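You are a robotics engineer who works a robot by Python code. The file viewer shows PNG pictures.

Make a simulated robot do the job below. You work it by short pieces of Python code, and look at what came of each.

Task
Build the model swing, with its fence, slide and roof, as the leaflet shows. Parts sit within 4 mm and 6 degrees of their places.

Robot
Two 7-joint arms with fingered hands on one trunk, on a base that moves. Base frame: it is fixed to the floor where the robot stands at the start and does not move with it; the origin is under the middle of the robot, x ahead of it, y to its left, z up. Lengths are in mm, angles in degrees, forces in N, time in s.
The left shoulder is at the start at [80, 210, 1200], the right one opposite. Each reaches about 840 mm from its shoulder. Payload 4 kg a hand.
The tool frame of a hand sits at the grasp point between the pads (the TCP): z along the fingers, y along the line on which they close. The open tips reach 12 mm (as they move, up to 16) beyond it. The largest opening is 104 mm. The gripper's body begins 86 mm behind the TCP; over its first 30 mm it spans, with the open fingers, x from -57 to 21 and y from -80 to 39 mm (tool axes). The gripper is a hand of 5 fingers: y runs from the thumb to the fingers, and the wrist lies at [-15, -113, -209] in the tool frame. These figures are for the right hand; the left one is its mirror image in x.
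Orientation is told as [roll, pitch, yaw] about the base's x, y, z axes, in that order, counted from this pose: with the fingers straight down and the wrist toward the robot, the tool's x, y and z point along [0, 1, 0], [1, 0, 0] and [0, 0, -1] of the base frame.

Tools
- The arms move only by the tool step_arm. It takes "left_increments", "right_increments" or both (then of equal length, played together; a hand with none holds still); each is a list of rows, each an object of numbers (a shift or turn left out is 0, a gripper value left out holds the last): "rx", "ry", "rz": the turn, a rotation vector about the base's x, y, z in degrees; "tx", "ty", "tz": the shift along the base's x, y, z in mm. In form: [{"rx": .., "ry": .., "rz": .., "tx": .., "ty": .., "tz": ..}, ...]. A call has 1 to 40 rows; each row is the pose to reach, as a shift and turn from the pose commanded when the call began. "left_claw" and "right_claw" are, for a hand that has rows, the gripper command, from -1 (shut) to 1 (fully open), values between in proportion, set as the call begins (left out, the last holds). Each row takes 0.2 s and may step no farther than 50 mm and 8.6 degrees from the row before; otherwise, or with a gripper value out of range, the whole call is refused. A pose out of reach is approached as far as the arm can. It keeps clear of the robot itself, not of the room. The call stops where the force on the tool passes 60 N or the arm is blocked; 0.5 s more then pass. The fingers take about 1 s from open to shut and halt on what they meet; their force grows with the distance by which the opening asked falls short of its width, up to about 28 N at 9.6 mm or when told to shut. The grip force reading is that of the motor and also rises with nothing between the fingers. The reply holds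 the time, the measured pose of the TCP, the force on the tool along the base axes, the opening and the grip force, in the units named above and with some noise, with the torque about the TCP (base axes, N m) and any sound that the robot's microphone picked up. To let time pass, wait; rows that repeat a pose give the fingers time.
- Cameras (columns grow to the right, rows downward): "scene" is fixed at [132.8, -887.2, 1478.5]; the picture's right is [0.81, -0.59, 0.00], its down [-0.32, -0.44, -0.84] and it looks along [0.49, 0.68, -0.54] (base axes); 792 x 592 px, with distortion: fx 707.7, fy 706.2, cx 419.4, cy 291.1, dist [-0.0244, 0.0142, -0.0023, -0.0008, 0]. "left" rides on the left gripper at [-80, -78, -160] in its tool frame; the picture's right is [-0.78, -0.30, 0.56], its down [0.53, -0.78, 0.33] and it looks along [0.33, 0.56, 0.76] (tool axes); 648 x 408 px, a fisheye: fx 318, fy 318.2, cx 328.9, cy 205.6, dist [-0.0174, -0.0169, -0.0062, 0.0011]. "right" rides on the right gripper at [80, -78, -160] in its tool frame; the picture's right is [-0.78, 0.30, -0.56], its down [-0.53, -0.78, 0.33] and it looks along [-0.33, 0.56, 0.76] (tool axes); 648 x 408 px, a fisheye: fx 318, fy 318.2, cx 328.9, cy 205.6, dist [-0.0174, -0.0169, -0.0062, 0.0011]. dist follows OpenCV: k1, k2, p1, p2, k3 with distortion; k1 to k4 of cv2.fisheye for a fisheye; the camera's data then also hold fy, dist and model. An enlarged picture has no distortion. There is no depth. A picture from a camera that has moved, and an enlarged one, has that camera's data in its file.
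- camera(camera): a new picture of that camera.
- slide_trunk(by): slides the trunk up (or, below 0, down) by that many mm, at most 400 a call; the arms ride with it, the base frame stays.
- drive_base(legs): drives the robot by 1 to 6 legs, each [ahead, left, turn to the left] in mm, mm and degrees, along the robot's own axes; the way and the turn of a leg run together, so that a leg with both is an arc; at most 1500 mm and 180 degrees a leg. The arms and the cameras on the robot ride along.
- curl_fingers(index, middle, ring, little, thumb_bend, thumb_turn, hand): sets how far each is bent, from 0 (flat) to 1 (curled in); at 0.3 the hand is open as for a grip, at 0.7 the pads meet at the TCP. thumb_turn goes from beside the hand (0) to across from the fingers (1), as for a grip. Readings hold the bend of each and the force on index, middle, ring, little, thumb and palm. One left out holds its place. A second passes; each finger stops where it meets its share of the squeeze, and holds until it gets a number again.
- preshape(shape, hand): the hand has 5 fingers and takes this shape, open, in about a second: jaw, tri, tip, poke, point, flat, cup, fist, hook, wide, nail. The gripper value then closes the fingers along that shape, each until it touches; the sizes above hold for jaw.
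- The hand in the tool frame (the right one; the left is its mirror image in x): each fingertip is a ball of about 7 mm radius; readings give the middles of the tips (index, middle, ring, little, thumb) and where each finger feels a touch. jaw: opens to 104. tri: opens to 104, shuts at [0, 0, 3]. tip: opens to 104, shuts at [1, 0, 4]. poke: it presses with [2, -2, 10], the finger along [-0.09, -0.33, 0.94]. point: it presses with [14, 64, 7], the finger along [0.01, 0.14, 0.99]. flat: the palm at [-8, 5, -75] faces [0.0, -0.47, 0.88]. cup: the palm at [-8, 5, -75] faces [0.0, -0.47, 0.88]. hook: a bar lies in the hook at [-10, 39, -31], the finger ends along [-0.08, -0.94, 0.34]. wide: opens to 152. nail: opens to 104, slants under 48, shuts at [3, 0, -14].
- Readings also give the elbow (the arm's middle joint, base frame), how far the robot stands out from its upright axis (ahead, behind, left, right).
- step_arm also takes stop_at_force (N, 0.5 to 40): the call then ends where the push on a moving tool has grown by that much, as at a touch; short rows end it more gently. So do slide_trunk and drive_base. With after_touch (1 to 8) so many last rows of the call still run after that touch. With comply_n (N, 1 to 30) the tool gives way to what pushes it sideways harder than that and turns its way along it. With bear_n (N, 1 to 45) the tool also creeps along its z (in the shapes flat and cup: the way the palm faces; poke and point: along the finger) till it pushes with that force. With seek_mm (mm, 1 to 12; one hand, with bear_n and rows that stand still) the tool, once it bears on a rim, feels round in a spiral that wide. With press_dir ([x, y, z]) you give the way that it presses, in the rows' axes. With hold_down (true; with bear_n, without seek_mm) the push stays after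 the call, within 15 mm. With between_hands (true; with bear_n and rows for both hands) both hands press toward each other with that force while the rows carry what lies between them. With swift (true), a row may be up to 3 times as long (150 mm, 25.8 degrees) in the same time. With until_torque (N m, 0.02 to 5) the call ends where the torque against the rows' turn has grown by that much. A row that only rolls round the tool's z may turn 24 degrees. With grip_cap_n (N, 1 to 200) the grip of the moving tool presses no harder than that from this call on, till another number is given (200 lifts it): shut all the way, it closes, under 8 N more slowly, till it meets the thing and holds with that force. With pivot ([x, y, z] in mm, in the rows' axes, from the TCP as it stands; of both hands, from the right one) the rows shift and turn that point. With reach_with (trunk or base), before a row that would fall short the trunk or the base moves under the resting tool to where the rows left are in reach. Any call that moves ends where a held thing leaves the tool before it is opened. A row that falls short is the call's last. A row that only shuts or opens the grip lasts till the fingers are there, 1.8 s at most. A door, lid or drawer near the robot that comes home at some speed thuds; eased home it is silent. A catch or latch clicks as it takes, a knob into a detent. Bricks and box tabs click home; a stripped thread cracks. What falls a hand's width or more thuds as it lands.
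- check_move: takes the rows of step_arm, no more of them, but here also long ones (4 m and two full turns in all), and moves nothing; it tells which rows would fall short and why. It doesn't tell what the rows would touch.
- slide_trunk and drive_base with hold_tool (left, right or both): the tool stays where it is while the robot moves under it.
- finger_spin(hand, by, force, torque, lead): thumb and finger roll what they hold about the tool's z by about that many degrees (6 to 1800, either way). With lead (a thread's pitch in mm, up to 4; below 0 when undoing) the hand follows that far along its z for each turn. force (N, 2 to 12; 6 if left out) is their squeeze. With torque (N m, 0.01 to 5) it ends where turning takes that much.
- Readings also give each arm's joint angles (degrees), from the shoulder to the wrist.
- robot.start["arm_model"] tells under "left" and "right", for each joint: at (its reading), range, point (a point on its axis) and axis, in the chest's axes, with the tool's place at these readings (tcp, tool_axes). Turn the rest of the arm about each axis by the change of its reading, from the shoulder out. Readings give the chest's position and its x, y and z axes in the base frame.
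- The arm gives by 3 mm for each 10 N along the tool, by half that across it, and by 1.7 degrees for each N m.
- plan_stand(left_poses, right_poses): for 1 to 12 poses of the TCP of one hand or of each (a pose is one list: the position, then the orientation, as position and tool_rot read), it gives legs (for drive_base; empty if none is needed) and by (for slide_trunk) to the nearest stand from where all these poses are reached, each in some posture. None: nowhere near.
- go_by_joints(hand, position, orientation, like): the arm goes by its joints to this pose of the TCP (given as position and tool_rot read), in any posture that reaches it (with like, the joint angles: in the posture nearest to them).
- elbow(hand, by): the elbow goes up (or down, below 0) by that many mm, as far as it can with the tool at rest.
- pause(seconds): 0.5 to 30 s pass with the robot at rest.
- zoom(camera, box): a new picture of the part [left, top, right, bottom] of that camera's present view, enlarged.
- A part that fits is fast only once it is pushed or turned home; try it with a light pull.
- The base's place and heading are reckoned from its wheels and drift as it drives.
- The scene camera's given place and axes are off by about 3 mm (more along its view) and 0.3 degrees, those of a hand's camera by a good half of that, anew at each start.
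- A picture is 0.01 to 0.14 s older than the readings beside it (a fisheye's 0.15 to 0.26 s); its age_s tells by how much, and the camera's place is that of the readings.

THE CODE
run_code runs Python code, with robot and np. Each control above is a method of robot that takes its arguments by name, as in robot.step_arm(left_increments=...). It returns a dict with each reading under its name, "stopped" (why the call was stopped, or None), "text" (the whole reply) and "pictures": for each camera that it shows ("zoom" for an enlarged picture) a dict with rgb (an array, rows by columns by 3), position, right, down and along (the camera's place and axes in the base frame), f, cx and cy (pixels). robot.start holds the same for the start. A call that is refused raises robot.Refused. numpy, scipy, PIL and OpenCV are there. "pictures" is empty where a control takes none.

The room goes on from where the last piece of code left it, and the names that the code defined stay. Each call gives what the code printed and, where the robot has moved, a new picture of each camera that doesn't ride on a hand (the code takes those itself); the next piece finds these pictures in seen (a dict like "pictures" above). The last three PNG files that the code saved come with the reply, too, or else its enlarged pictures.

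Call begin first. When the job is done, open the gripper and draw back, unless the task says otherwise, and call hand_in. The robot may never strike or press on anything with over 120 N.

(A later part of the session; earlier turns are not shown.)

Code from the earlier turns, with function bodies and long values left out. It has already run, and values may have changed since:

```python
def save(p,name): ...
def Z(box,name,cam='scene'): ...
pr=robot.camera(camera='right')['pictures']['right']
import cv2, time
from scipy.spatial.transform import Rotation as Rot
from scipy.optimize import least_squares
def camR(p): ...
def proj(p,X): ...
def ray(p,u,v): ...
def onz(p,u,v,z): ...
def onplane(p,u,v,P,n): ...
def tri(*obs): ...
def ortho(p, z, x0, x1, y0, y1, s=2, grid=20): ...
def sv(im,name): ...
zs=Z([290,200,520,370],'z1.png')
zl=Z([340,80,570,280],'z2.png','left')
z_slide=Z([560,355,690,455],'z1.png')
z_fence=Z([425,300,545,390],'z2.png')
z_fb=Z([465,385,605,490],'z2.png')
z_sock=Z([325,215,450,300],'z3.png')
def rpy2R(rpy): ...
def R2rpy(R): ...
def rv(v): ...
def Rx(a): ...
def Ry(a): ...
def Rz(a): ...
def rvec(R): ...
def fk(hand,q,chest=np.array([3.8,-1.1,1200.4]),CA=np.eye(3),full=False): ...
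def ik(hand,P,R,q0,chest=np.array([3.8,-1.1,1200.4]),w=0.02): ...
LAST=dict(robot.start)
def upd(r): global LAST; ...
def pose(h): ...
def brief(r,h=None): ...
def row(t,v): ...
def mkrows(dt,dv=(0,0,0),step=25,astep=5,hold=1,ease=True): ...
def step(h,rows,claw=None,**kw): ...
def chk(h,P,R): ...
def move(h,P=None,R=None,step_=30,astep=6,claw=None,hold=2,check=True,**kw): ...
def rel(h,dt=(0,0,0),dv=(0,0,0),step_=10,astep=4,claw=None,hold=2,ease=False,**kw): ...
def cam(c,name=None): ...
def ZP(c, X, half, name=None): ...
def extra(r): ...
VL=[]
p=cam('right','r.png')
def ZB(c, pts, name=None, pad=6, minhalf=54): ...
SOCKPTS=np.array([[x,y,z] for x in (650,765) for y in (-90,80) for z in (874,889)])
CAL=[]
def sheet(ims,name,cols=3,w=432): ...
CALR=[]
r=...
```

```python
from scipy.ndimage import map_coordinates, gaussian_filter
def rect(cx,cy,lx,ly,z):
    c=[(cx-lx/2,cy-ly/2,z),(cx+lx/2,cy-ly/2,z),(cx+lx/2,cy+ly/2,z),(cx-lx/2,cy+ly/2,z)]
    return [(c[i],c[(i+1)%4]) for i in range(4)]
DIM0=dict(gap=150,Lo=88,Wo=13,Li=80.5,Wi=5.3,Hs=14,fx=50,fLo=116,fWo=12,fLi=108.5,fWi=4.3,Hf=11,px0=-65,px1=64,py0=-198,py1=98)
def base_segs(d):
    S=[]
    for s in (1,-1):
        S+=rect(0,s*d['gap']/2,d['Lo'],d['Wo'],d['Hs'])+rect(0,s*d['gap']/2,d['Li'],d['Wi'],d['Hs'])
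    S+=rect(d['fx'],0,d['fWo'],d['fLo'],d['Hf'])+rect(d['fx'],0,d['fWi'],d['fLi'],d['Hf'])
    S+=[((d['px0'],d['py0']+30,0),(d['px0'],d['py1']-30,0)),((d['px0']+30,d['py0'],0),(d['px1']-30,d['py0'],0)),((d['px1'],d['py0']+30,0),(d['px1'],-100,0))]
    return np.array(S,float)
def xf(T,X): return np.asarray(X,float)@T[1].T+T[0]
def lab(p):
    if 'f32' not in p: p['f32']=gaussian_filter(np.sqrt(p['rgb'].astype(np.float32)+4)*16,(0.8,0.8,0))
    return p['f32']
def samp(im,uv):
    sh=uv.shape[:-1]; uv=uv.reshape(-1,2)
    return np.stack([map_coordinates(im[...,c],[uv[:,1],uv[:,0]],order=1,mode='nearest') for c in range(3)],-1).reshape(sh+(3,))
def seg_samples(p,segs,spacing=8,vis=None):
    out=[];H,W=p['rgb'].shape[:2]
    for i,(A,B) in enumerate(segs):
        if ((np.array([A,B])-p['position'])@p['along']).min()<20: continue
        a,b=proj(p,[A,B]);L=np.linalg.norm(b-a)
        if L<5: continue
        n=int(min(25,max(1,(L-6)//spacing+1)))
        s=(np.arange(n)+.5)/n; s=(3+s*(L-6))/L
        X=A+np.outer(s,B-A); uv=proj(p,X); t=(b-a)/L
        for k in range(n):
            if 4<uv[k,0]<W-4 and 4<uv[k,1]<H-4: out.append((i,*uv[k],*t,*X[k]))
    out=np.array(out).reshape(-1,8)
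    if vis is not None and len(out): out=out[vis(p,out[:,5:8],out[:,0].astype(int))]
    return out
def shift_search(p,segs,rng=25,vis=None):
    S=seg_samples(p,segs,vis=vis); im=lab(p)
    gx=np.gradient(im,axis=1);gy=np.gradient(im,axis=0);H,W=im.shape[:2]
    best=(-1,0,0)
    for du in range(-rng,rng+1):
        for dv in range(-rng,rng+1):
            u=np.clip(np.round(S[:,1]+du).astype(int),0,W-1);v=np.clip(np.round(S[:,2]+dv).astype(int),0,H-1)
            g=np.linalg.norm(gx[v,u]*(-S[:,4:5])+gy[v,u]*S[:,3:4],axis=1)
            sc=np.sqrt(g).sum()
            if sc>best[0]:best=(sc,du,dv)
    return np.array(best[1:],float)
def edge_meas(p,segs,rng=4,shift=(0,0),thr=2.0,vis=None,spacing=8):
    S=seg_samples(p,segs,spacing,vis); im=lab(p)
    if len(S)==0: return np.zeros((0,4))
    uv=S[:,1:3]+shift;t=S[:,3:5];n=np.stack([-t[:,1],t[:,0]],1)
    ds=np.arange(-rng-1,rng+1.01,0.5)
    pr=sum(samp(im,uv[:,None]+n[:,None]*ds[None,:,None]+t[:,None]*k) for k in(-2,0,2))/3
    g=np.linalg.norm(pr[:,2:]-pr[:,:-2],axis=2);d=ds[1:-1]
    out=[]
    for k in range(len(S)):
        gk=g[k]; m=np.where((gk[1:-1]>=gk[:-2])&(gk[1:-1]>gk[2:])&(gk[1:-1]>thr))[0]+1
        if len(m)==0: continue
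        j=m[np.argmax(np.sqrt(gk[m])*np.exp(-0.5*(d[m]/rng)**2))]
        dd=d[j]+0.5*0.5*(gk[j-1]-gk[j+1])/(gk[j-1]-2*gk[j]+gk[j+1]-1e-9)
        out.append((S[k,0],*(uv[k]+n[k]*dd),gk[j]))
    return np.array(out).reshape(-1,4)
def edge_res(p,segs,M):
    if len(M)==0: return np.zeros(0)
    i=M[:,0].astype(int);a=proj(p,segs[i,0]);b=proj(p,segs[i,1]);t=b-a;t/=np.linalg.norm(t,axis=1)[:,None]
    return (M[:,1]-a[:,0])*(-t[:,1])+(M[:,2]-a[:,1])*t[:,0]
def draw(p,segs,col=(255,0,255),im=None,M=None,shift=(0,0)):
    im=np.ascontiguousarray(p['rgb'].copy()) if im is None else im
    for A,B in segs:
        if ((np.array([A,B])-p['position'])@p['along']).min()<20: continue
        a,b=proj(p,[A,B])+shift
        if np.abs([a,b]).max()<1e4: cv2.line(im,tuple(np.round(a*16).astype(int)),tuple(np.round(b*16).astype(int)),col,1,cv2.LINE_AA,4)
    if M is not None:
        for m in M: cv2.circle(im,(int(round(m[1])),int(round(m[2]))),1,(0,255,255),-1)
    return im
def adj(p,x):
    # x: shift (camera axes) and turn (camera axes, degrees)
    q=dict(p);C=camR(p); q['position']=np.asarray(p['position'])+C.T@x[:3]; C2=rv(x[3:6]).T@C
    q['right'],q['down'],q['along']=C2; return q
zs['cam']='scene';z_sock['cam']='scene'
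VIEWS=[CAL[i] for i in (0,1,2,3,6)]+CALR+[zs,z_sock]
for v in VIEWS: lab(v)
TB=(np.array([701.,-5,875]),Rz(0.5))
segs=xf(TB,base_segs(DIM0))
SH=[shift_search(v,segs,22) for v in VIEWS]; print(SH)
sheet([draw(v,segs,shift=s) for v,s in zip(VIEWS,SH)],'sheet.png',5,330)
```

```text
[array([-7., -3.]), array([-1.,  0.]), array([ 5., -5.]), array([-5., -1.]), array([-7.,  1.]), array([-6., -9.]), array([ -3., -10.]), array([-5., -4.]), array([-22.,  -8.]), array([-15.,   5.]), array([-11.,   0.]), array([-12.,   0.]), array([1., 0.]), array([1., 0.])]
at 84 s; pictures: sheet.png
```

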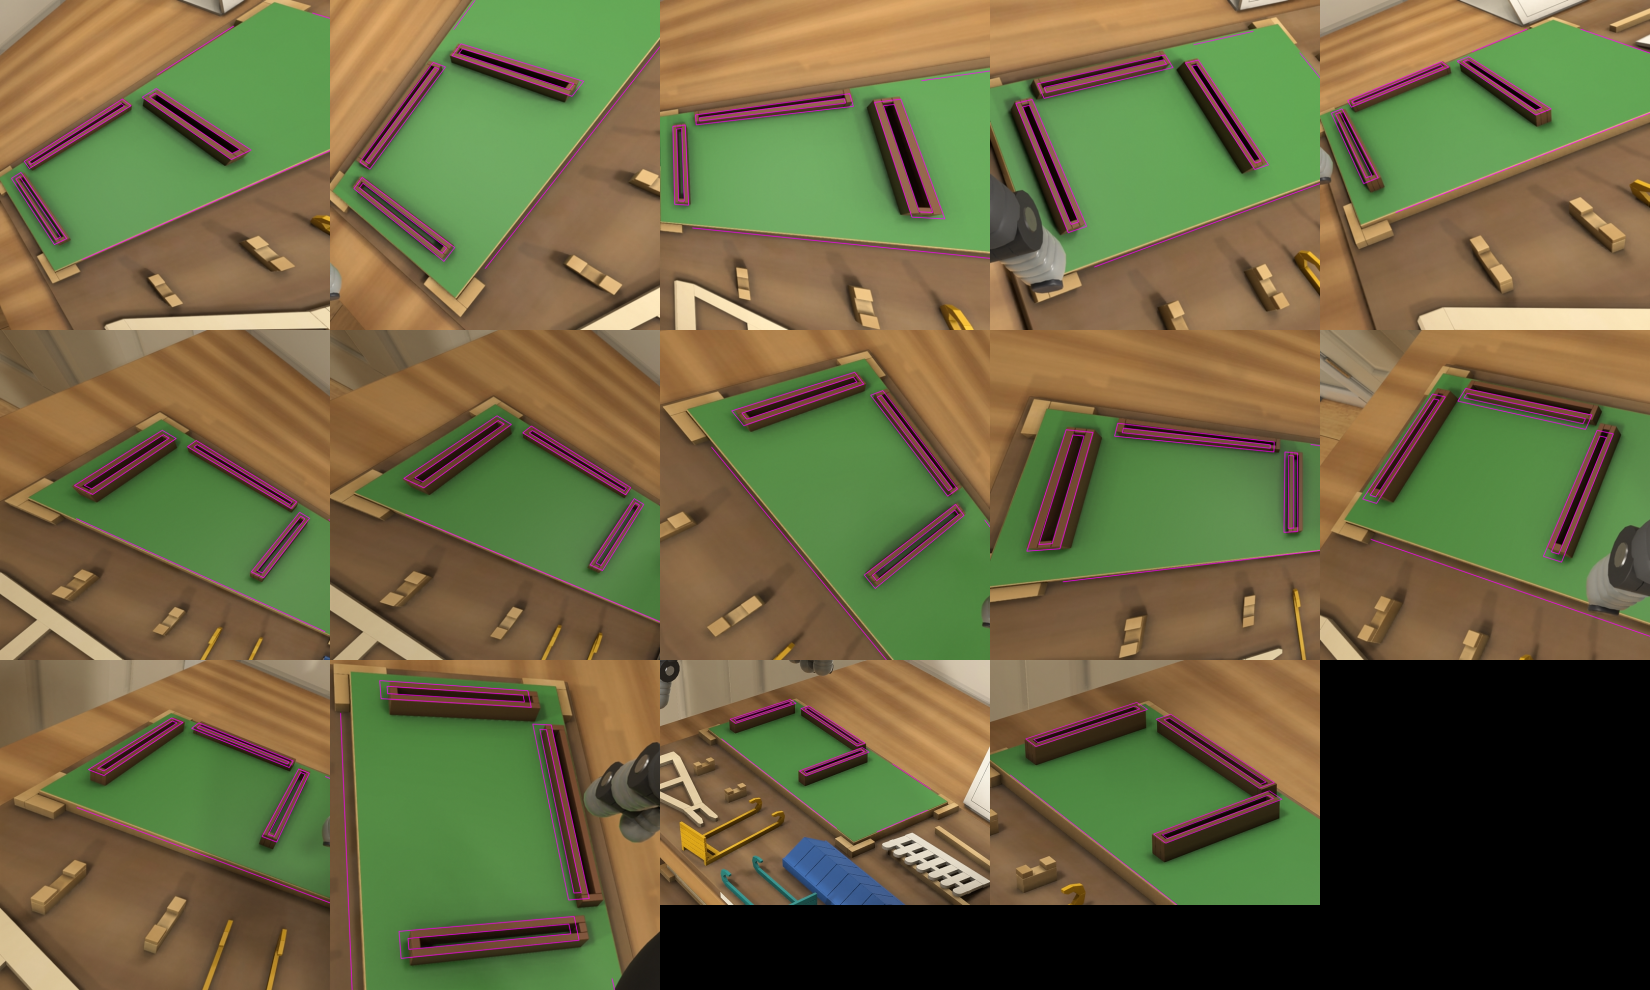

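```python
DK=list(DIM0)
def unpack(x):
    T=(np.array([701.,-5,875])+x[:3],rv(x[3:6])); d={k:DIM0[k]+x[6+i] for i,k in enumerate(DK)}; n=6+len(DK)
    C={'left':x[n:n+6],'right':x[n+6:n+12],'scene':x[n+12:n+18]}
    return T,d,C
n0=6+len(DK)
sig=np.r_[[50]*3,[1,1,3],[2]*len(DK),[2,2,2,.25,.25,.25]*2,[4,4,6,.4,.4,.4]]
def bundle(x,views,Ms):
    def f(x):
        T,d,C=unpack(x);sg=xf(T,base_segs(d))
        r=[edge_res(adj(v,C[v['cam']]),sg,M) for v,M in zip(views,Ms)]
        r=np.concatenate(r); r=np.sign(r)*np.sqrt(np.log1p((r/1.5)**2))
        return np.r_[r*0.5,x/sig]
    return least_squares(f,x,max_nfev=25).x
x=np.zeros(n0+18);x[5]=0.5
good=[0,1,2,3,4,5,6,7,8,12,13]
Ms=[edge_meas(VIEWS[i],segs,4,SH[i]) for i in good]
x=bundle(x,[VIEWS[i] for i in good],Ms)
for it,(rng,idx) in enumerate([(4,good),(4,good),(5,range(14)),(4,range(14)),(3,range(14))]):
    T,d,C=unpack(x);sg=xf(T,base_segs(d))
    Ms=[edge_meas(adj(VIEWS[i],C[VIEWS[i]['cam']]),sg,rng) for i in idx]
    x=bundle(x,[VIEWS[i] for i in idx],Ms)
    T,d,C=unpack(x);sg=xf(T,base_segs(d))
    print(it,[round(float(np.median(np.abs(edge_res(adj(VIEWS[i],C[VIEWS[i]['cam']]),sg,M)))),2) for i,M in zip(idx,Ms)])
np.set_printoptions(precision=2)
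print(T[0],rvec(T[1]),{k:round(float(v),2) for k,v in d.items()},C)
sheet([draw(adj(v,C[v['cam']]),sg) for v in VIEWS],'sheet.png',5,330)
```

```text
0 [1.29, 0.93, 0.5, 0.45, 0.38, 0.55, 0.7, 0.2, 0.3, 0.16, 0.19]
1 [1.27, 0.97, 0.48, 0.44, 0.38, 0.58, 0.68, 0.18, 0.29, 0.17, 0.19]
2 [1.44, 1.13, 0.64, 0.47, 0.33, 0.34, 0.98, 0.51, 0.32, 0.2, 0.95, 0.4, 0.26, 0.18]
3 [1.42, 1.1, 0.66, 0.48, 0.3, 0.33, 0.98, 0.55, 0.36, 0.17, 0.91, 0.38, 0.16, 0.17]
4 [1.42, 1.12, 0.64, 0.47, 0.31, 0.3, 0.96, 0.58, 0.36, 0.19, 0.86, 0.4, 0.12, 0.16]
[706.25  -3.44 876.65] [-0.42 -0.17  0.77] {'gap': 149.03, 'Lo': 88.49, 'Wo': 13.07, 'Li': 79.68, 'Wi': 5.26, 'Hs': 10.97, 'fx': 46.89, 'fLo': 114.61, 'fWo': 12.05, 'fLi': 108.78, 'fWi': 4.07, 'Hf': 11.94, 'px0': -67.0, 'px1': 62.94, 'py0': -195.16, 'py1': 98.0} {'left': array([-2.36,  2.98,  3.95,  0.43,  0.15, -0.6 ]), 'right': array([ 1.5 , -1.96,  3.65, -0.1 ,  0.16, -0.35]), 'scene': array([ 1.67, -5.62,  5.93, -0.17,  0.12, -0.49])}
at 84 s; pictures: sheet.png
```

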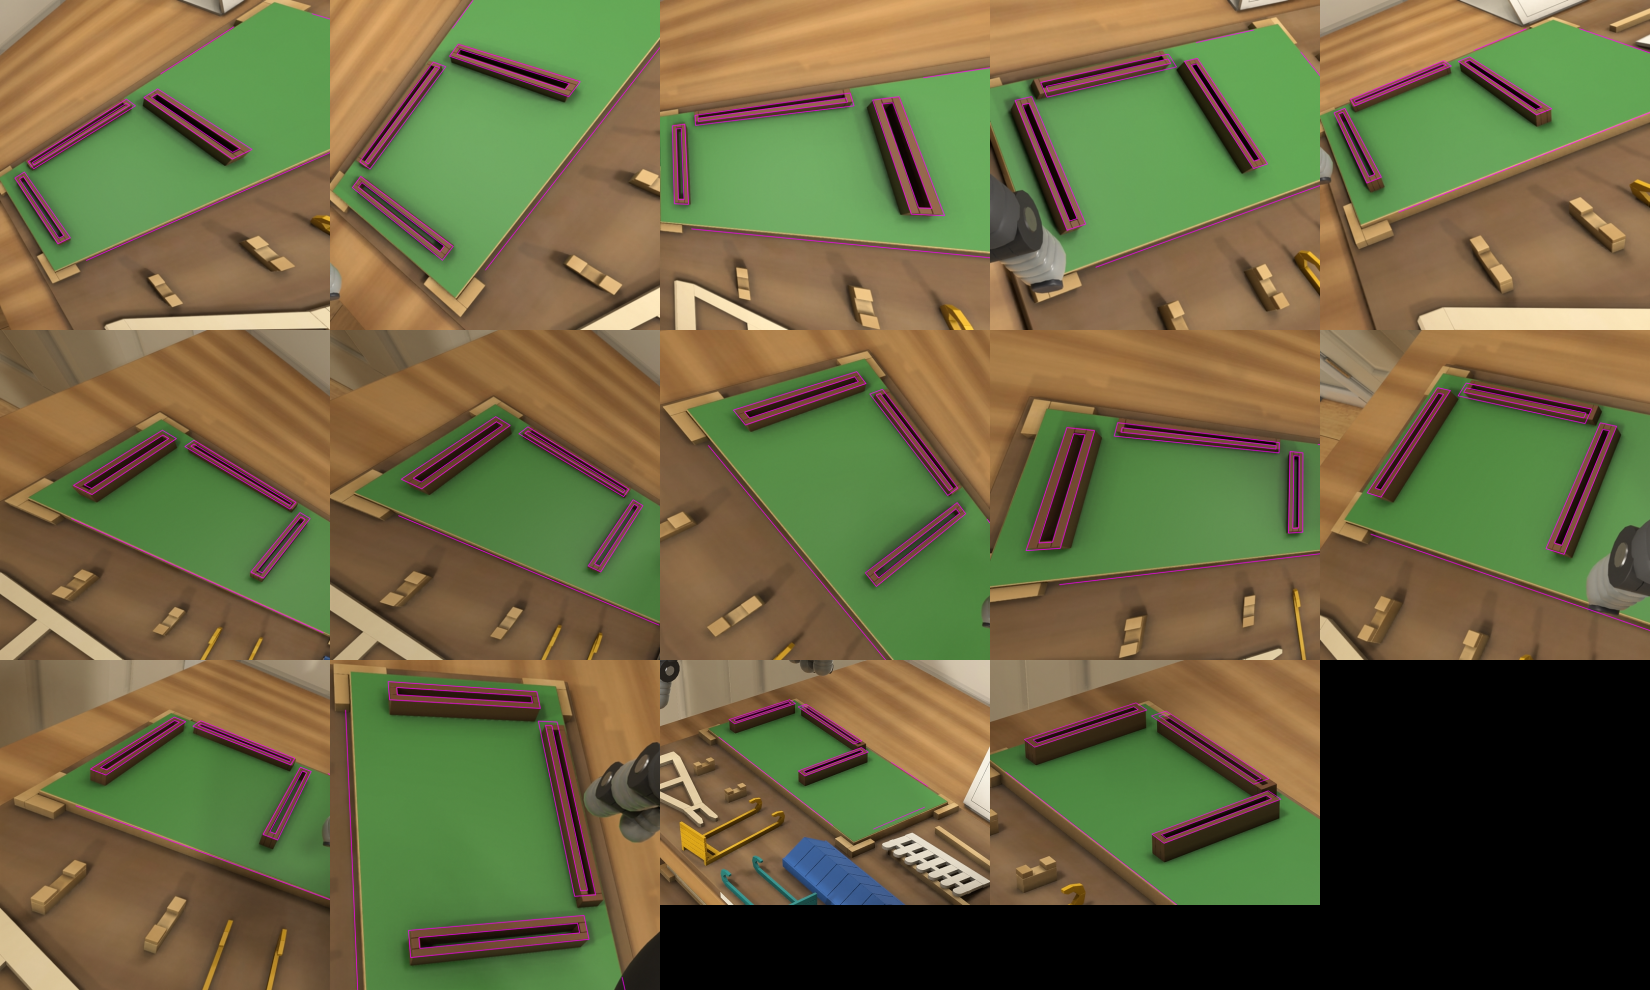

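```python
def edge_meas_pol(p,segs,side,wch,rng=4,shift=(0,0),thr=2.0,vis=None,spacing=8):
    # side: world direction towards the high side; wch: channel weights per segment
    S=seg_samples(p,segs,spacing,vis); im=lab(p)
    if len(S)==0: return np.zeros((0,4))
    i=S[:,0].astype(int)
    uv=S[:,1:3]+shift;t=S[:,3:5];n=np.stack([-t[:,1],t[:,0]],1)
    sg_=np.sign(((proj(p,S[:,5:8]+side[i])-S[:,1:3])*n).sum(1))
    ds=np.arange(-rng-1,rng+1.01,0.5)
    pr=sum(samp(im,uv[:,None]+n[:,None]*ds[None,:,None]+t[:,None]*k) for k in(-2,0,2))/3
    pr=(pr*wch[i][:,None,:]).sum(2)*sg_[:,None]
    g=pr[:,2:]-pr[:,:-2];d=ds[1:-1];out=[]
    for k in range(len(S)):
        gk=g[k]; m=np.where((gk[1:-1]>=gk[:-2])&(gk[1:-1]>gk[2:])&(gk[1:-1]>thr))[0]+1
        if len(m)==0: continue
        j=m[np.argmax(gk[m]*np.exp(-0.5*(d[m]/rng)**2))]
        dd=d[j]+0.25*(gk[j-1]-gk[j+1])/(gk[j-1]-2*gk[j]+gk[j+1]-1e-9)
        out.append((S[k,0],*(uv[k]+n[k]*dd),gk[j]))
    return np.array(out).reshape(-1,4)
sb=base_segs(DIM0); BSIDE=[];BW=[]
for k in range(24):
    c=sb[k//4*4:k//4*4+4].reshape(-1,3).mean(0); v=c-sb[k].mean(0); v/=np.linalg.norm(v)
    BSIDE.append(v if (k//4)%2==0 else -v);BW.append([1,0,0])
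BSIDE+=[[1,0,0],[0,1,0],[-1,0,0]];BW+=[[-1,1,0]]*3
BSIDE=np.array(BSIDE,float);BW=np.array(BW,float)
def rob(r,s=1.0): return np.sign(r)*np.sqrt(np.log1p((r/s)**2))
def Tadd(T,x): return (T[0]+x[:3],rv(x[3:6])@T[1])
def fit_base_view(v,T,d,rngs=(10,6,4,3),sig=(4,4,4,1,1,1),mask=None):
    sl=base_segs(d);x=np.zeros(6)
    for rng in rngs:
        T1=Tadd(T,x);M=edge_meas_pol(v,xf(T1,sl),BSIDE@T1[1].T,BW,rng,vis=mask)
        x=least_squares(lambda x:np.r_[rob(edge_res(v,xf(Tadd(T,x),sl),M),rng/3),x/np.array(sig)],x).x
    T1=Tadd(T,x);return T1,M,np.median(np.abs(edge_res(v,xf(T1,sl),M)))
d=dict(DIM0);d.update(px0=-64,px1=64,fx=49)
T0=(np.array([705.,-4,873]),Rz(0.7))
TV=[fit_base_view(v,T0,d,(16,10,6,4))[0] for v in VIEWS]
from scipy.sparse import lil_matrix
for it in range(4):
    Ms=[edge_meas_pol(v,xf(T,base_segs(d)),BSIDE@T[1].T,BW,6 if it<2 else 3) for v,T in zip(VIEWS,TV)]
    def f(x):
        dd={k:d[k]+x[i] for i,k in enumerate(DK)};sl=base_segs(dd);n=len(DK)
        r=[rob(edge_res(v,xf(Tadd(T,x[n+6*j:n+6*j+6]),sl),M)) for j,(v,T,M) in enumerate(zip(VIEWS,TV,Ms))]
        return np.r_[np.concatenate(r),x/3,(dd['gap']-150)*100]
    x=least_squares(f,np.zeros(len(DK)+6*len(VIEWS)),max_nfev=12).x
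    d={k:d[k]+x[i] for i,k in enumerate(DK)};TV=[Tadd(T,x[len(DK)+6*j:len(DK)+6*j+6]) for j,T in enumerate(TV)]
print({k:round(float(v),2) for k,v in d.items()})
for v,T,M in zip(VIEWS,TV,Ms): print(v['cam'],T[0],rvec(T[1]),len(M),np.median(np.abs(edge_res(v,xf(T,base_segs(d)),M))).round(2))
sheet([draw(v,xf(T,base_segs(d))) for v,T in zip(VIEWS,TV)],'sheet.png',5,330)
```

```text
{'gap': 150.0, 'Lo': 88.5, 'Wo': 13.19, 'Li': 80.47, 'Wi': 5.24, 'Hs': 14.33, 'fx': 53.08, 'fLo': 118.42, 'fWo': 12.42, 'fLi': 110.54, 'fWi': 4.35, 'Hf': 10.22, 'px0': -64.17, 'px1': 64.61, 'py0': -199.32, 'py1': 98.0}
left [703.46  -5.47 872.79] [-0.09  0.12  0.41] 341 0.13
left [703.61  -5.   873.61] [0.06 0.08 0.55] 356 0.11
left [706.26  -7.31 872.34] [ 0.21 -0.09  0.43] 335 0.14
left [703.41  -3.64 874.26] [-0.11  0.05  0.51] 372 0.2
left [703.47  -4.61 871.94] [-0.03  0.05  0.48] 309 0.26
right [702.44   0.65 872.67] [0.31 0.1  0.74] 318 0.1
right [703.86  -0.22 872.59] [ 0.08 -0.12  0.75] 321 0.12
right [702.84  -2.14 872.88] [ 0.04 -0.01  0.67] 348 0.1
right [710.37  -0.1  864.95] [ 0.01 -0.38  0.7 ] 213 0.21
right [703.63   0.18 873.82] [ 0.19 -0.04  0.75] 348 0.16
right [703.48   0.5  871.58] [ 0.15 -0.03  0.8 ] 276 0.19
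right [703.59  -4.03 872.81] [ 0.05 -0.01  0.68] 356 0.25
scene [703.55   0.67 870.98] [0.04 0.12 0.61] 258 0.09
scene [703.53   0.56 870.94] [0.04 0.08 0.59] 299 0.13
at 84 s; pictures: sheet.png
```

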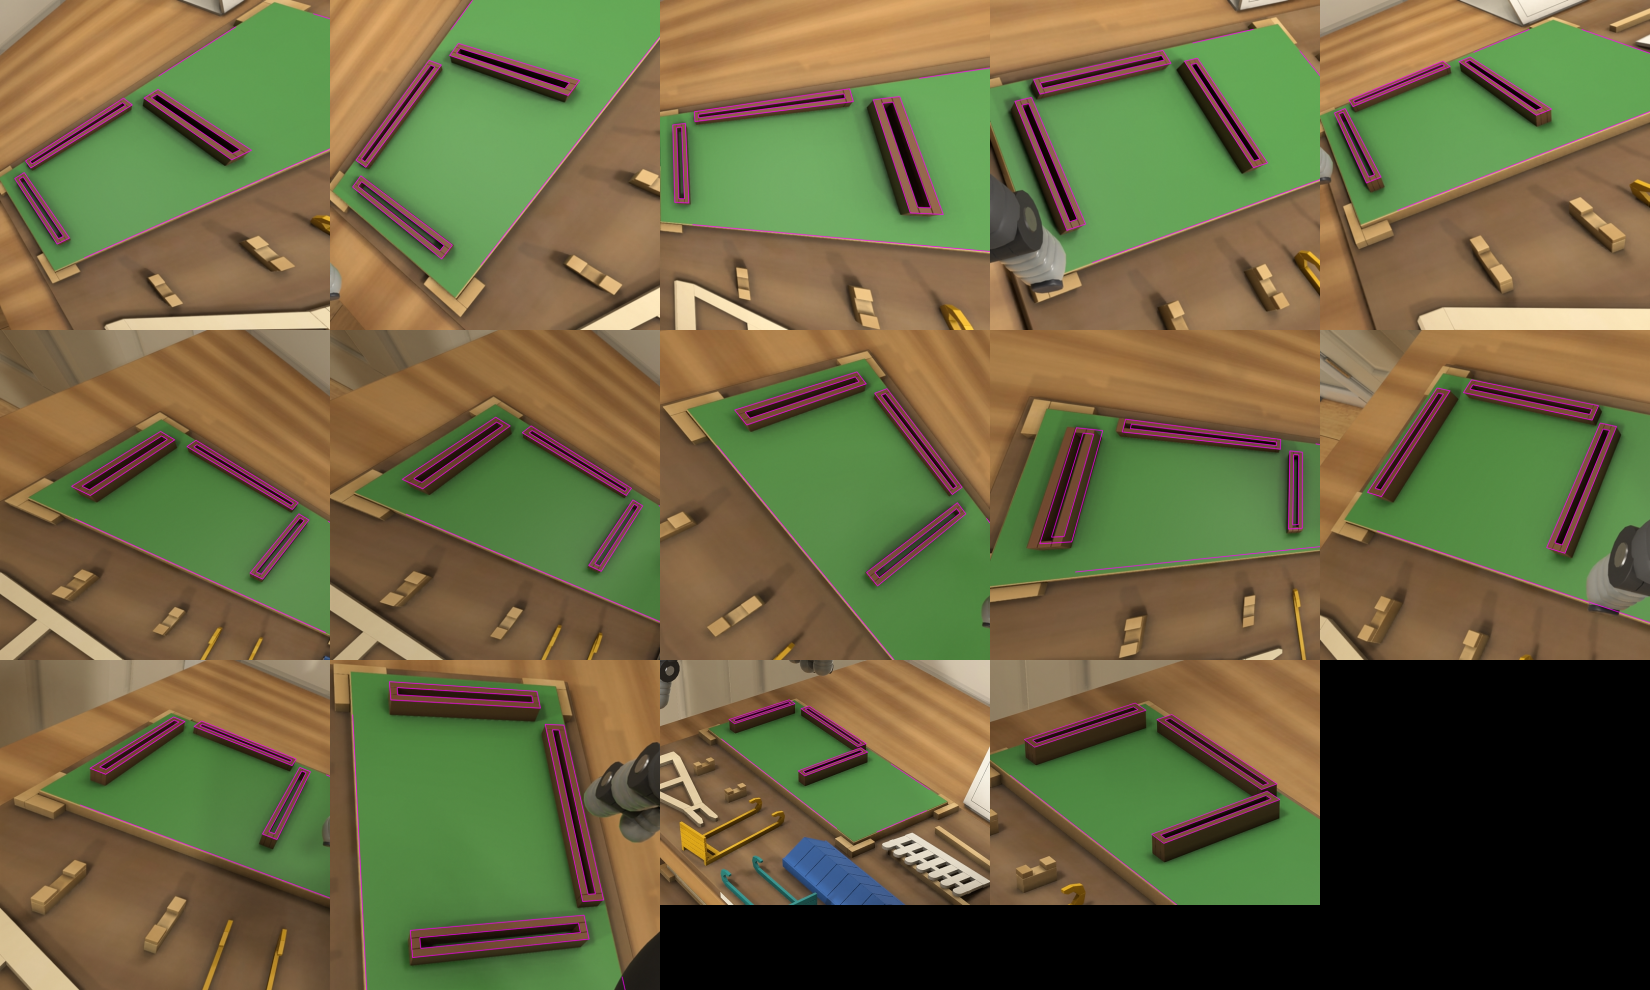

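```python
BD=d
TV[8]=fit_base_view(VIEWS[8],(np.array([703.5,2,873]),Rz(0.7)),BD,(8,6,4,3))[0]; print(TV[8][0])
def Tcorr(v,T,x):
    # pose of an object seen at T by the nominal camera, after camera correction x
    C=camR(v);q=adj(v,x);C2=camR(q)
    return (q['position']+C2.T@C@(T[0]-v['position']), C2.T@C@T[1])
def f(x):
    r=[]
    for v,T in zip(VIEWS[:12],TV[:12]):
        k=0 if v['cam']=='left' else 1
        T2=Tcorr(v,T,x[6+6*k:12+6*k])
        r+=list((T2[0]-x[:3]-(x[18:21] if k else -x[18:21]))/0.5)+list(rvec(T2[1]@rv(x[3:6]).T)/0.08)
    return np.r_[r,x[6:18]/np.array([2,2,2,.25,.25,.25]*2),x[18:21]/1.0]
s=least_squares(f,np.r_[703.5,-2,873,0,0,.6,np.zeros(15)]);x=s.x
print(x[:6],x[6:12],x[12:18],x[18:]);print(s.fun[:72].reshape(12,6)*[.5,.5,.5,.08,.08,.08])
```

```text
[706.52   1.11 872.89]
[706.93  -2.81 871.96   0.02  -0.05   0.6 ] [-1.48  0.07  3.32  0.01 -0.1  -0.07] [ 2.3  -1.63  2.28 -0.07  0.15  0.01] [0.17 0.38 0.63]
[[-0.58  0.33 -0.22 -0.07  0.08 -0.11]
 [ 0.33 -0.57  0.69  0.04  0.03  0.03]
 [ 0.6  -0.54 -0.63  0.26 -0.1  -0.08]
 [-0.68  0.33 -0.06 -0.09  0.09  0.03]
 [ 0.32  0.4   0.14 -0.08  0.04 -0.01]
 [-1.08  0.38 -0.07  0.15  0.11  0.04]
 [ 0.24 -0.31 -0.03 -0.08 -0.11  0.06]
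 [-0.15 -0.53  0.31 -0.09 -0.04 -0.02]
 [ 1.19 -0.35  0.25 -0.14 -0.1  -0.03]
 [-0.19  0.45 -0.55  0.04  0.05  0.06]
 [-0.4   0.51  0.32  0.08  0.02  0.04]
 [ 0.4  -0.1  -0.17 -0.03 -0.08 -0.02]]
at 84 s; pictures: none, as the robot has not moved
```

```python
CC={'left':x[6:12].copy(),'right':x[12:18].copy()}
TB=(np.array(x[:3]),Rz(0.6))
SOFF=TB[0]-np.array([703.54,0.6,870.96])
def corr(z,c=None):
    c=c or z['cam']
    if z.get('corr'): return z
    if c=='scene':
        q=dict(z);q['position']=np.asarray(z['position'])+SOFF
    else: q=adj(z,CC[c])
    q['corr']=True;q['cam']=c;return q
def ZC(c,pts,name=None,**k): return corr(ZB(c,np.asarray(pts,float),name,**k))
def boxpts(x0,x1,y0,y1,z0,z1): return np.array([[x,y,z] for x in(x0,x1) for y in(y0,y1) for z in(z0,z1)],float)
FEN=boxpts(655,720,-340,-210,862,878)
r=move('right',[760,-370,1010],rpy2R([0,0,10]),hold=3);brief(r,'right')
f1=ZC('right',FEN,'z1.png')
ro1=ZC('right',boxpts(555,630,-390,-170,862,890))
r=move('right',[640,-420,990],rpy2R([20,0,0]),hold=3);brief(r,'right')
f2=ZC('right',FEN,'z2.png')
te1=ZC('right',boxpts(495,560,-290,-160,862,895))
f3=ZC('scene',FEN)
sv(ortho(f1,871,650,740,-345,-195,6,10),'o1.png')
```

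```text
t=87.1 stopped=None
 right P=[760.1, -369.6, 1010.2] rot=[0.2, 0.2, 10.1] F=[0.33, 0.2, -0.07] T=[0.0, 0.04, 0.0] w=102.2 gf=0.0 q=[47.7, 75.1, -73.5, 53.3, 73.6, -57.1, -8.8]
t=89.5 stopped=None
 right P=[639.4, -419.7, 990.3] rot=[19.9, -0.1, -0.2] F=[0.15, 0.22, -0.21] T=[0.0, 0.0, -0.03] w=102.2 gf=0.1 q=[73.4, 63.1, -70.7, 70.0, 82.7, -63.0, -7.9]
at 89 s; pictures: scene, z1.png, z2.png, o1.png
```

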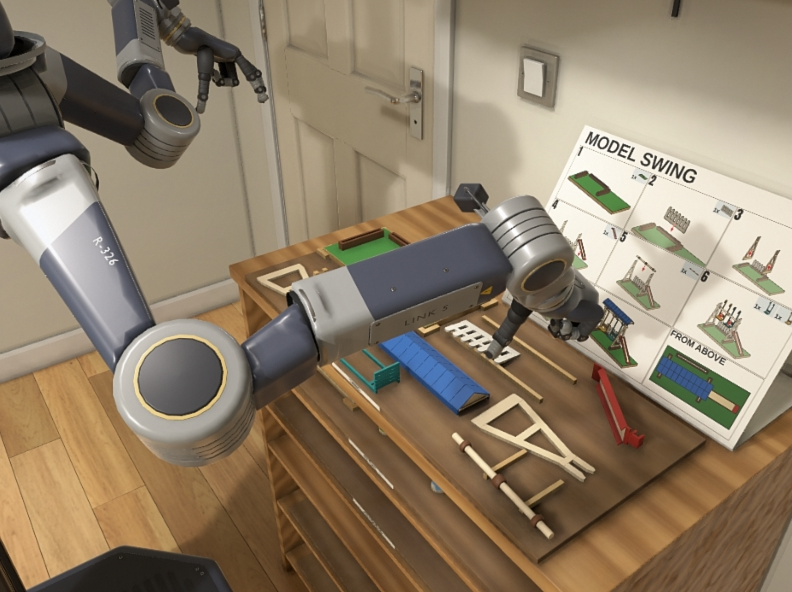

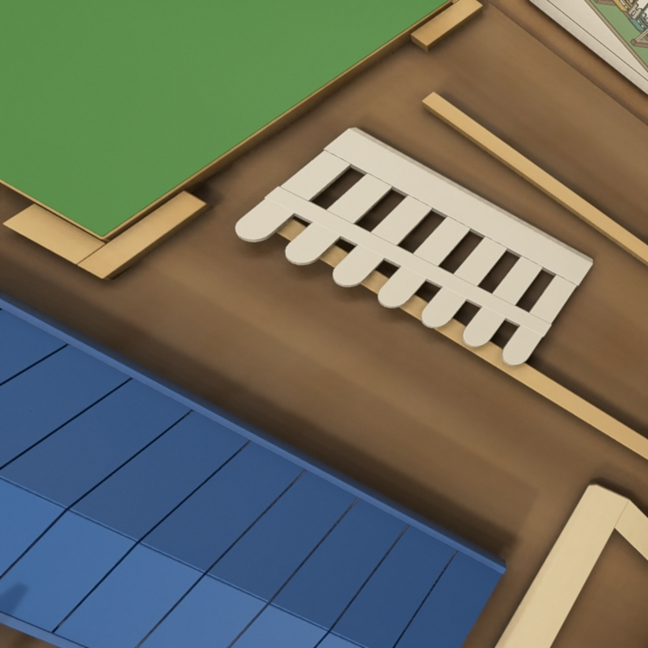

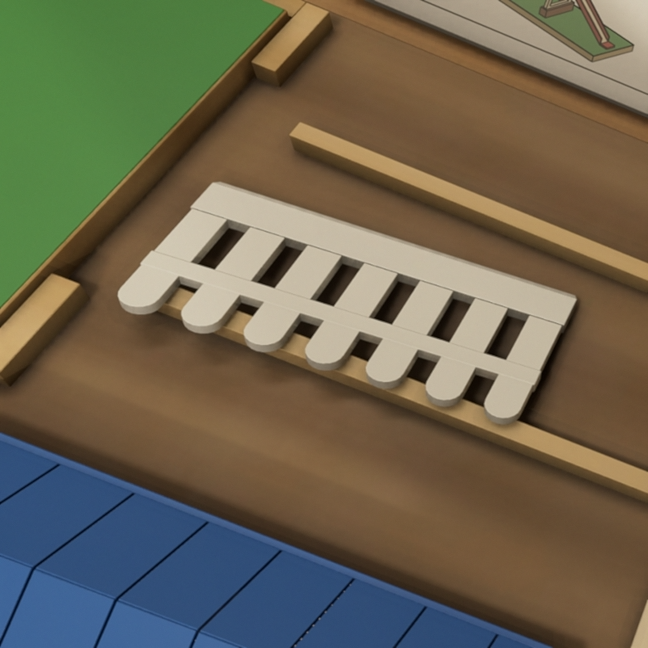

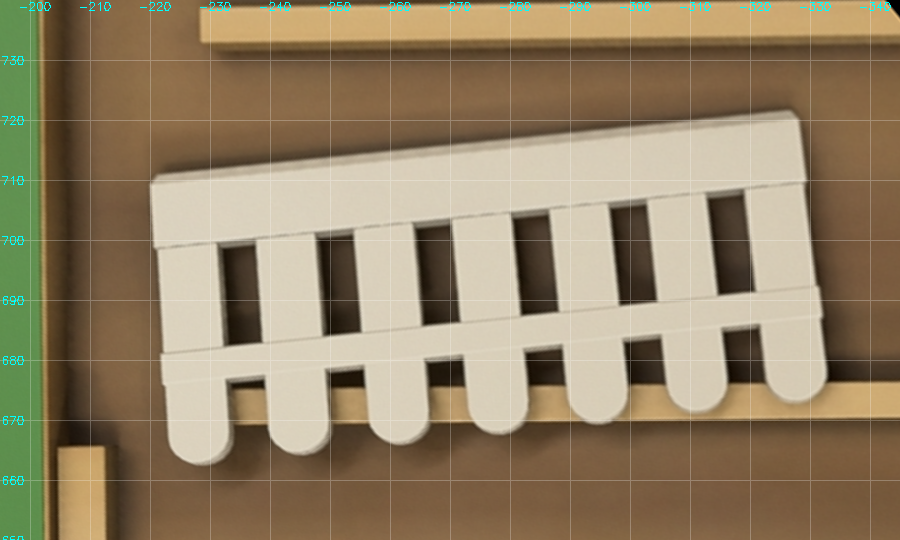

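```python
from scipy.spatial import ConvexHull
def prism(poly,t0,t1,axes='xz'):
    # poly in the plane 'axes', extruded along the remaining axis
    ia=['xyz'.index(a) for a in axes]; k=[i for i in range(3) if i not in ia][0]; n=len(poly)
    V=np.zeros((2*n,3))
    for j,t in enumerate((t0,t1)):
        V[j*n:(j+1)*n,ia[0]]=[q[0] for q in poly];V[j*n:(j+1)*n,ia[1]]=[q[1] for q in poly];V[j*n:(j+1)*n,k]=t
    E=[(i,(i+1)%n) for i in range(n)]+[(n+i,n+(i+1)%n) for i in range(n)]+[(i,n+i) for i in range(n)]
    return V,E
def rc(a0,a1,b0,b1): return [(a0,b0),(a1,b0),(a1,b1),(a0,b1)]
def msegs(m): return np.array([[V[a],V[b]] for V,E in m for a,b in E])
def mmask(p,m,T,ss=2):
    H,W=p['rgb'].shape[:2];K=np.zeros((H*ss,W*ss),np.uint8)
    for V,E in m:
        X=xf(T,V)
        if ((X-p['position'])@p['along']).min()<10: continue
        uv=(proj(p,X)+0.5)*ss-0.5
        if np.abs(uv).max()>2e4: continue
        h=cv2.convexHull(np.round(uv*16).astype(np.int32)); cv2.fillConvexPoly(K,h,1,8,4)
    return K
def sil_meas(p,m,T,wch,rng=4,thr=2.0,spacing=7,occ=None):
    sg=xf(T,msegs(m));S=seg_samples(p,sg,spacing)
    if len(S)==0: return np.zeros((0,4))
    K=mmask(p,m,T);t=S[:,3:5];n=np.stack([-t[:,1],t[:,0]],1)
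    def ins(dd):
        uv=np.round((S[:,1:3]+n*dd+0.5)*2-0.5).astype(int); return K[np.clip(uv[:,1],0,K.shape[0]-1),np.clip(uv[:,0],0,K.shape[1]-1)].astype(int)
    pol=ins(1.0)-ins(-1.0); ok=(pol!=0)&(ins(3)-ins(-3)==pol)
    if occ is not None: ok&=~occ(p,S[:,1:3],S[:,5:8])
    S=S[ok];pol=pol[ok];t=t[ok];n=n[ok];im=lab(p);uv=S[:,1:3]
    if len(S)==0: return np.zeros((0,4))
    ds=np.arange(-rng-1,rng+1.01,0.5)
    pr=sum(samp(im,uv[:,None]+n[:,None]*ds[None,:,None]+t[:,None]*k) for k in(-1.5,0,1.5))/3
    pr=(pr@np.array(wch,float))*pol[:,None];g=pr[:,2:]-pr[:,:-2];d=ds[1:-1];out=[]
    for k in range(len(S)):
        gk=g[k]; mm=np.where((gk[1:-1]>=gk[:-2])&(gk[1:-1]>gk[2:])&(gk[1:-1]>thr))[0]+1
        if len(mm)==0: continue
        j=mm[np.argmax(gk[mm]*np.exp(-0.5*(d[mm]/rng)**2))]
        dd=d[j]+0.25*(gk[j-1]-gk[j+1])/(gk[j-1]-2*gk[j]+gk[j+1]-1e-9)
        out.append((S[k,0],*(uv[k]+n[k]*dd),gk[j]))
    return np.array(out).reshape(-1,4)
def fit(views,mf,d,T,wch,free=(),rngs=(12,8,5,3,3),sig=(5,5,5,5,5,5),vsig=0.4,occ=None,verbose=True,dsig=2.0):
    d=dict(d);free=list(free);nv=len(views);nf=len(free);vs=np.zeros((nv,3));T00=T
    def vv(j,s): q=dict(views[j]);q['position']=views[j]['position']+s;return q
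    for v in views: lab(v)
    for rng in rngs:
        fr=free if rng<=5 else [];nf=len(fr)
        Ms=[sil_meas(vv(j,vs[j]),mf(d),T,wch,rng,occ=occ) for j in range(nv)]
        s0=msegs(mf(d))
        def f(x):
            sl=msegs(mf({**d,**{k:d[k]+x[6+i] for i,k in enumerate(fr)}})) if nf else s0
            T1=Tadd(T,x);sg=xf(T1,sl);sh=x[6+nf:].reshape(nv,3)
            r=[0.5*rob(edge_res(vv(j,sh[j]),sg,Ms[j]),max(1,rng/3)) for j in range(nv)]
            return np.r_[np.concatenate(r),np.r_[T1[0]-T00[0],rvec(T1[1]@T00[1].T)]/np.array(sig),x[6:6+nf]/dsig,sh.ravel()/vsig]
        x=least_squares(f,np.r_[np.zeros(6+nf),vs.ravel()],max_nfev=15).x
        T=Tadd(T,x);vs=x[6+nf:].reshape(nv,3)
        for i,k in enumerate(fr): d[k]+=x[6+i]
    sg=xf(T,msegs(mf(d)))
    if verbose:
        print('pos',T[0],'rpy',Rot.from_matrix(T[1]).as_euler('xyz',degrees=True),{k:round(float(d[k]),2) for k in free})
        print('  n,res',[(len(M),round(float(np.median(np.abs(edge_res(vv(j,vs[j]),sg,M)))),2) if len(M) else None) for j,M in enumerate(Ms)],'vs',vs.round(1).tolist())
    global FITV; FITV=[vv(j,vs[j]) for j in range(nv)]
    return T,d
def over(p,m,T,col=(255,0,255),im=None):
    K=mmask(p,m,T,2); im=np.ascontiguousarray(p['rgb'].copy()) if im is None else im
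    cs,_=cv2.findContours(K,cv2.RETR_LIST,cv2.CHAIN_APPROX_NONE)
    cv2.polylines(im,[np.round((c*1.0+0.5)*8-8).astype(np.int32) for c in cs],True,col,1,cv2.LINE_AA,4)
    return im
# fence: local x = thickness, y = length, z = height from its bottom edge
FD=dict(L=110,t=4,tp=3.6,H=48,h1=12,h2=30,h3=35,pw=10,pp=16.5)
def fence_m(d):
    L=d['L']/2;t=d['t']/2;m=[prism([(-L+1,0),(L-1,0),(L,1.5),(L,d['h1']),(-L,d['h1']),(-L,1.5)],-t+1,t-1,'yz'),prism(rc(-L,L,1.5,d['h1']),-t,t,'yz'),prism(rc(-L,L,d['h2'],d['h3']),-t,t,'yz')]
    w=d['pw']/2
    for i in range(-3,4):
        c=i*d['pp'];m.append(prism([(c-w,d['h1']),(c+w,d['h1'])]+[(c+w*np.cos(a),d['H']-w+w*np.sin(a)) for a in np.radians([0,30,60,90,120,150,180])],-d['tp']/2,d['tp']/2,'yz'))
    return m
zf=corr(z_fence,'scene')
Tf,FD=fit([f1,f2,zf],fence_m,FD,(np.array([716,-274,864.]),Rz(5.5)@Ry(-80)),[0,0,1],free=['L','H','h1','h2','h3','pw','pp'])
sheet([over(v,fence_m(FD),Tf) for v in FITV],'sheet.png',3,560)
# frame: local x = width, y = thickness, z = height
AD=dict(W=80,t=5,h1=18,hc0=58,hc1=68,h2=119,h3=127,H=155,fw=24,gap=8.6,lw=10.3)
def frame_m(d):
    W=d['W']/2;t=d['t']/2;f=d['fw']/2;g=d['gap']/2;lw=d['lw']
    m=[prism([(-W+1.2,0),(W-1.2,0),(W,2),(W,d['h1']),(-W,d['h1']),(-W,2)],-t+1.2,t-1.2),prism(rc(-W,W,2,d['h1']),-t,t),prism(rc(-f,f,d['h2'],d['h3']),-t,t)]
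    wz=lambda z:W+(f-W)*(z-d['h1'])/(d['h2']-d['h1'])-3
    m.append(prism([(-wz(d['hc0']),d['hc0']),(wz(d['hc0']),d['hc0']),(wz(d['hc1']),d['hc1']),(-wz(d['hc1']),d['hc1'])],-t,t))
    for s in(1,-1):
        m.append(prism([(s*W,d['h1']),(s*f,d['h2']),(s*(f-lw),d['h2']),(s*(W-lw),d['h1'])],-t,t))
        m.append(prism([(s*g,d['h3']),(s*f,d['h3']),(s*f,d['H']-3),(s*(f-1.5),d['H']),(s*(g+3.5),d['H']),(s*g,d['H']-8)],-t,t))
    return m
vA=[corr(VL[1],'left'),corr(zl,'left')]
```

```text
pos [ 717.3  -273.05  863.37] rpy [  4.94 -79.6    1.11] {'L': 110.14, 'H': 50.25, 'h1': 13.11, 'h2': 31.16, 'h3': 36.58, 'pw': 10.02, 'pp': 16.53}
  n,res [(327, 0.31), (249, 0.18), (248, 0.19)] vs [[0.3, 0.3, -0.4], [-0.5, -0.6, -0.2], [0.2, 0.3, 0.6]]
at 89 s; pictures: sheet.png
```

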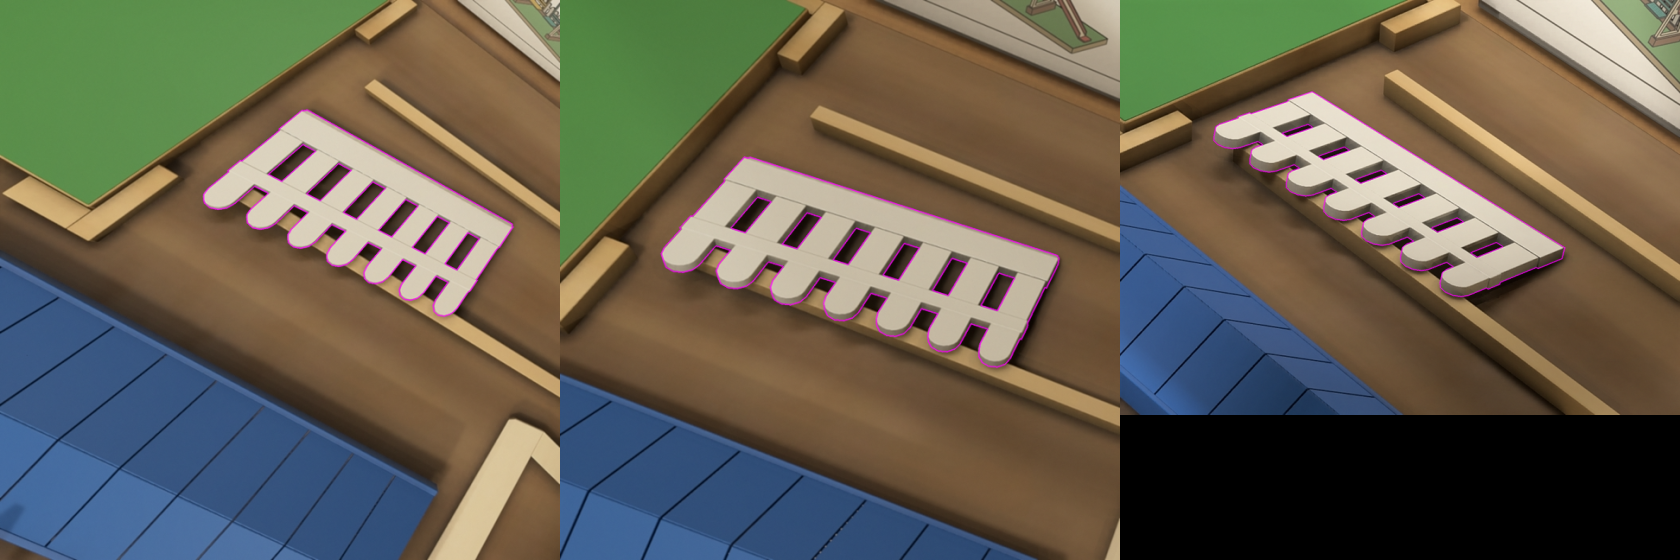

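```python
SLI=boxpts(685,785,-555,-410,862,890); FRB=boxpts(570,655,-550,-385,862,868); BEA=boxpts(515,550,-590,-395,862,880)
r=move('right',[690,-600,1000],rpy2R([10,0,-10]),hold=3);brief(r,'right')
s1=ZC('right',SLI,'z1.png'); b1=ZC('right',FRB); be1=ZC('right',BEA)
r=move('right',[760,-600,1010],rpy2R([0,15,10]),hold=3);brief(r,'right')
s2=ZC('right',SLI,'z2.png'); b2=ZC('right',FRB)
s3=corr(z_slide,'scene');b3=corr(z_fb,'scene')
sv(ortho(s2,888,680,800,-565,-400,5.5,10),'o1.png')
```

```text
t=92.8 stopped=None
 right P=[690.6, -600.7, 1000.1] rot=[9.9, 0.0, -9.8] F=[0.28, -0.13, 0.22] T=[0.02, 0.01, -0.03] w=102.2 gf=0.0 q=[56.1, 77.3, -60.4, 21.8, 85.5, -60.6, -31.9]
right hand would fall short: row 3, 4, 5, 6, 7, 8, 9, 10 (row 3: joint 4 at its end (1 is at the shoulder); short by 14.0 mm and 5.0 degrees; no clear posture reaches the last pose from here; it does with the base 200.0 mm ahead and 0.0 to the left; with reach_with the robot looks for a place from which the rows are in reach)
right fingertips at the last pose, as now bent (base frame): [[813.0, -582.0, 992.0], [817.0, -598.0, 991.0], [772.0, -622.0, 1065.0], [774.0, -633.0, 1072.0], [702.0, -609.0, 1024.0]]
Traceback (most recent call last):
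  File "code24", line 5, in <module>
    r=move('right',[760,-600,1010],rpy2R([0,15,10]),hold=3);brief(r,'right')
  File "code12", line 38, in move
    print(t); raise Exception('unreachable')
              ^^^^^^^^^^^^^^^^^^^^^^^^^^^^^^
Exception: unreachable
at 93 s; pictures: scene, z1.png
```

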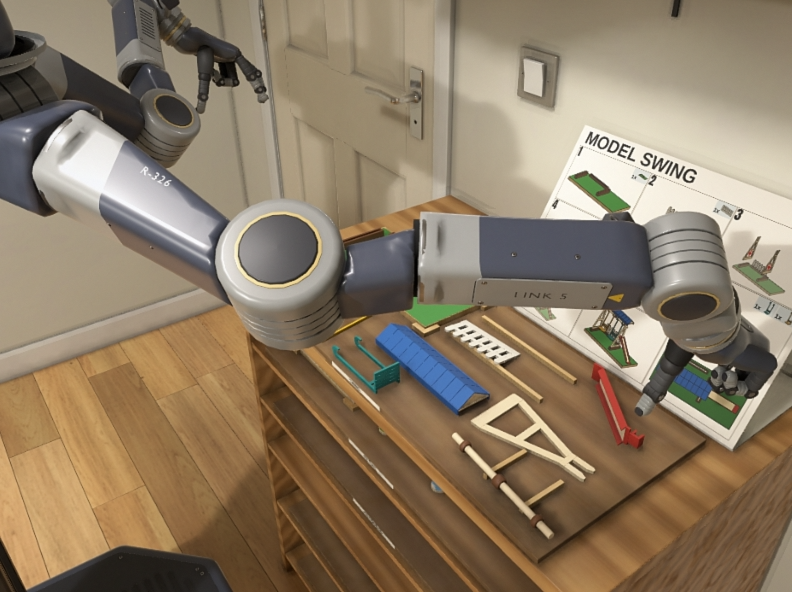

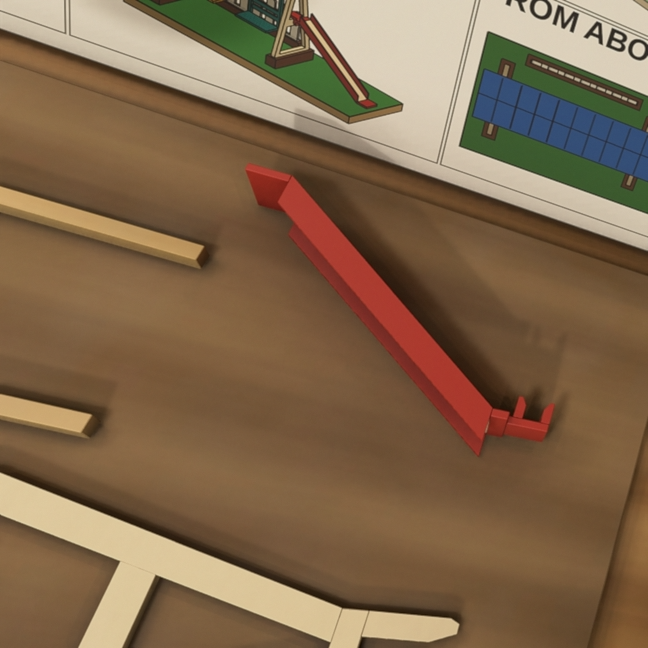

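```python
r=move('right',[690,-520,1000],rpy2R([0,0,30]),hold=3);brief(r,'right')
s2=ZC('right',SLI,'z2.png'); b2=ZC('right',FRB)
s3=corr(z_slide,'scene');b3=corr(z_fb,'scene')
sv(ortho(s1,886,680,800,-565,-400,5.5,10),'o1.png')
TFB,AD=fit([b1,b2,b3],frame_m,AD,(np.array([613.,-392,864.5]),Rz(3)@Rx(90)),[0,0,1],free=['W','t','h1','hc0','hc1','h2','h3','H','fw','gap','lw'])
sheet([over(v,frame_m(AD),TFB) for v in FITV],'sheet.png',3,560)
```

```text
t=95.7 stopped=None
 right P=[689.1, -518.9, 1000.9] rot=[0.0, -0.1, 29.9] F=[0.0, -0.3, -0.23] T=[-0.03, 0.0, 0.03] w=102.2 gf=0.1 q=[53.9, 75.9, -59.8, 28.2, 90.0, -72.9, -64.5]
pos [ 615.51 -387.87  862.38] rpy [89.94  0.2   5.01] {'W': 80.9, 't': 4.46, 'h1': 17.06, 'hc0': 58.25, 'hc1': 68.25, 'h2': 120.59, 'h3': 128.5, 'H': 156.65, 'fw': 24.24, 'gap': 8.53, 'lw': 10.18}
  n,res [(323, 0.25), (256, 0.23), (273, 0.17)] vs [[-0.1, 0.1, -0.1], [0.2, -0.5, -0.1], [-0.2, 0.4, 0.2]]
at 96 s; pictures: scene, z2.png, o1.png, sheet.png
```

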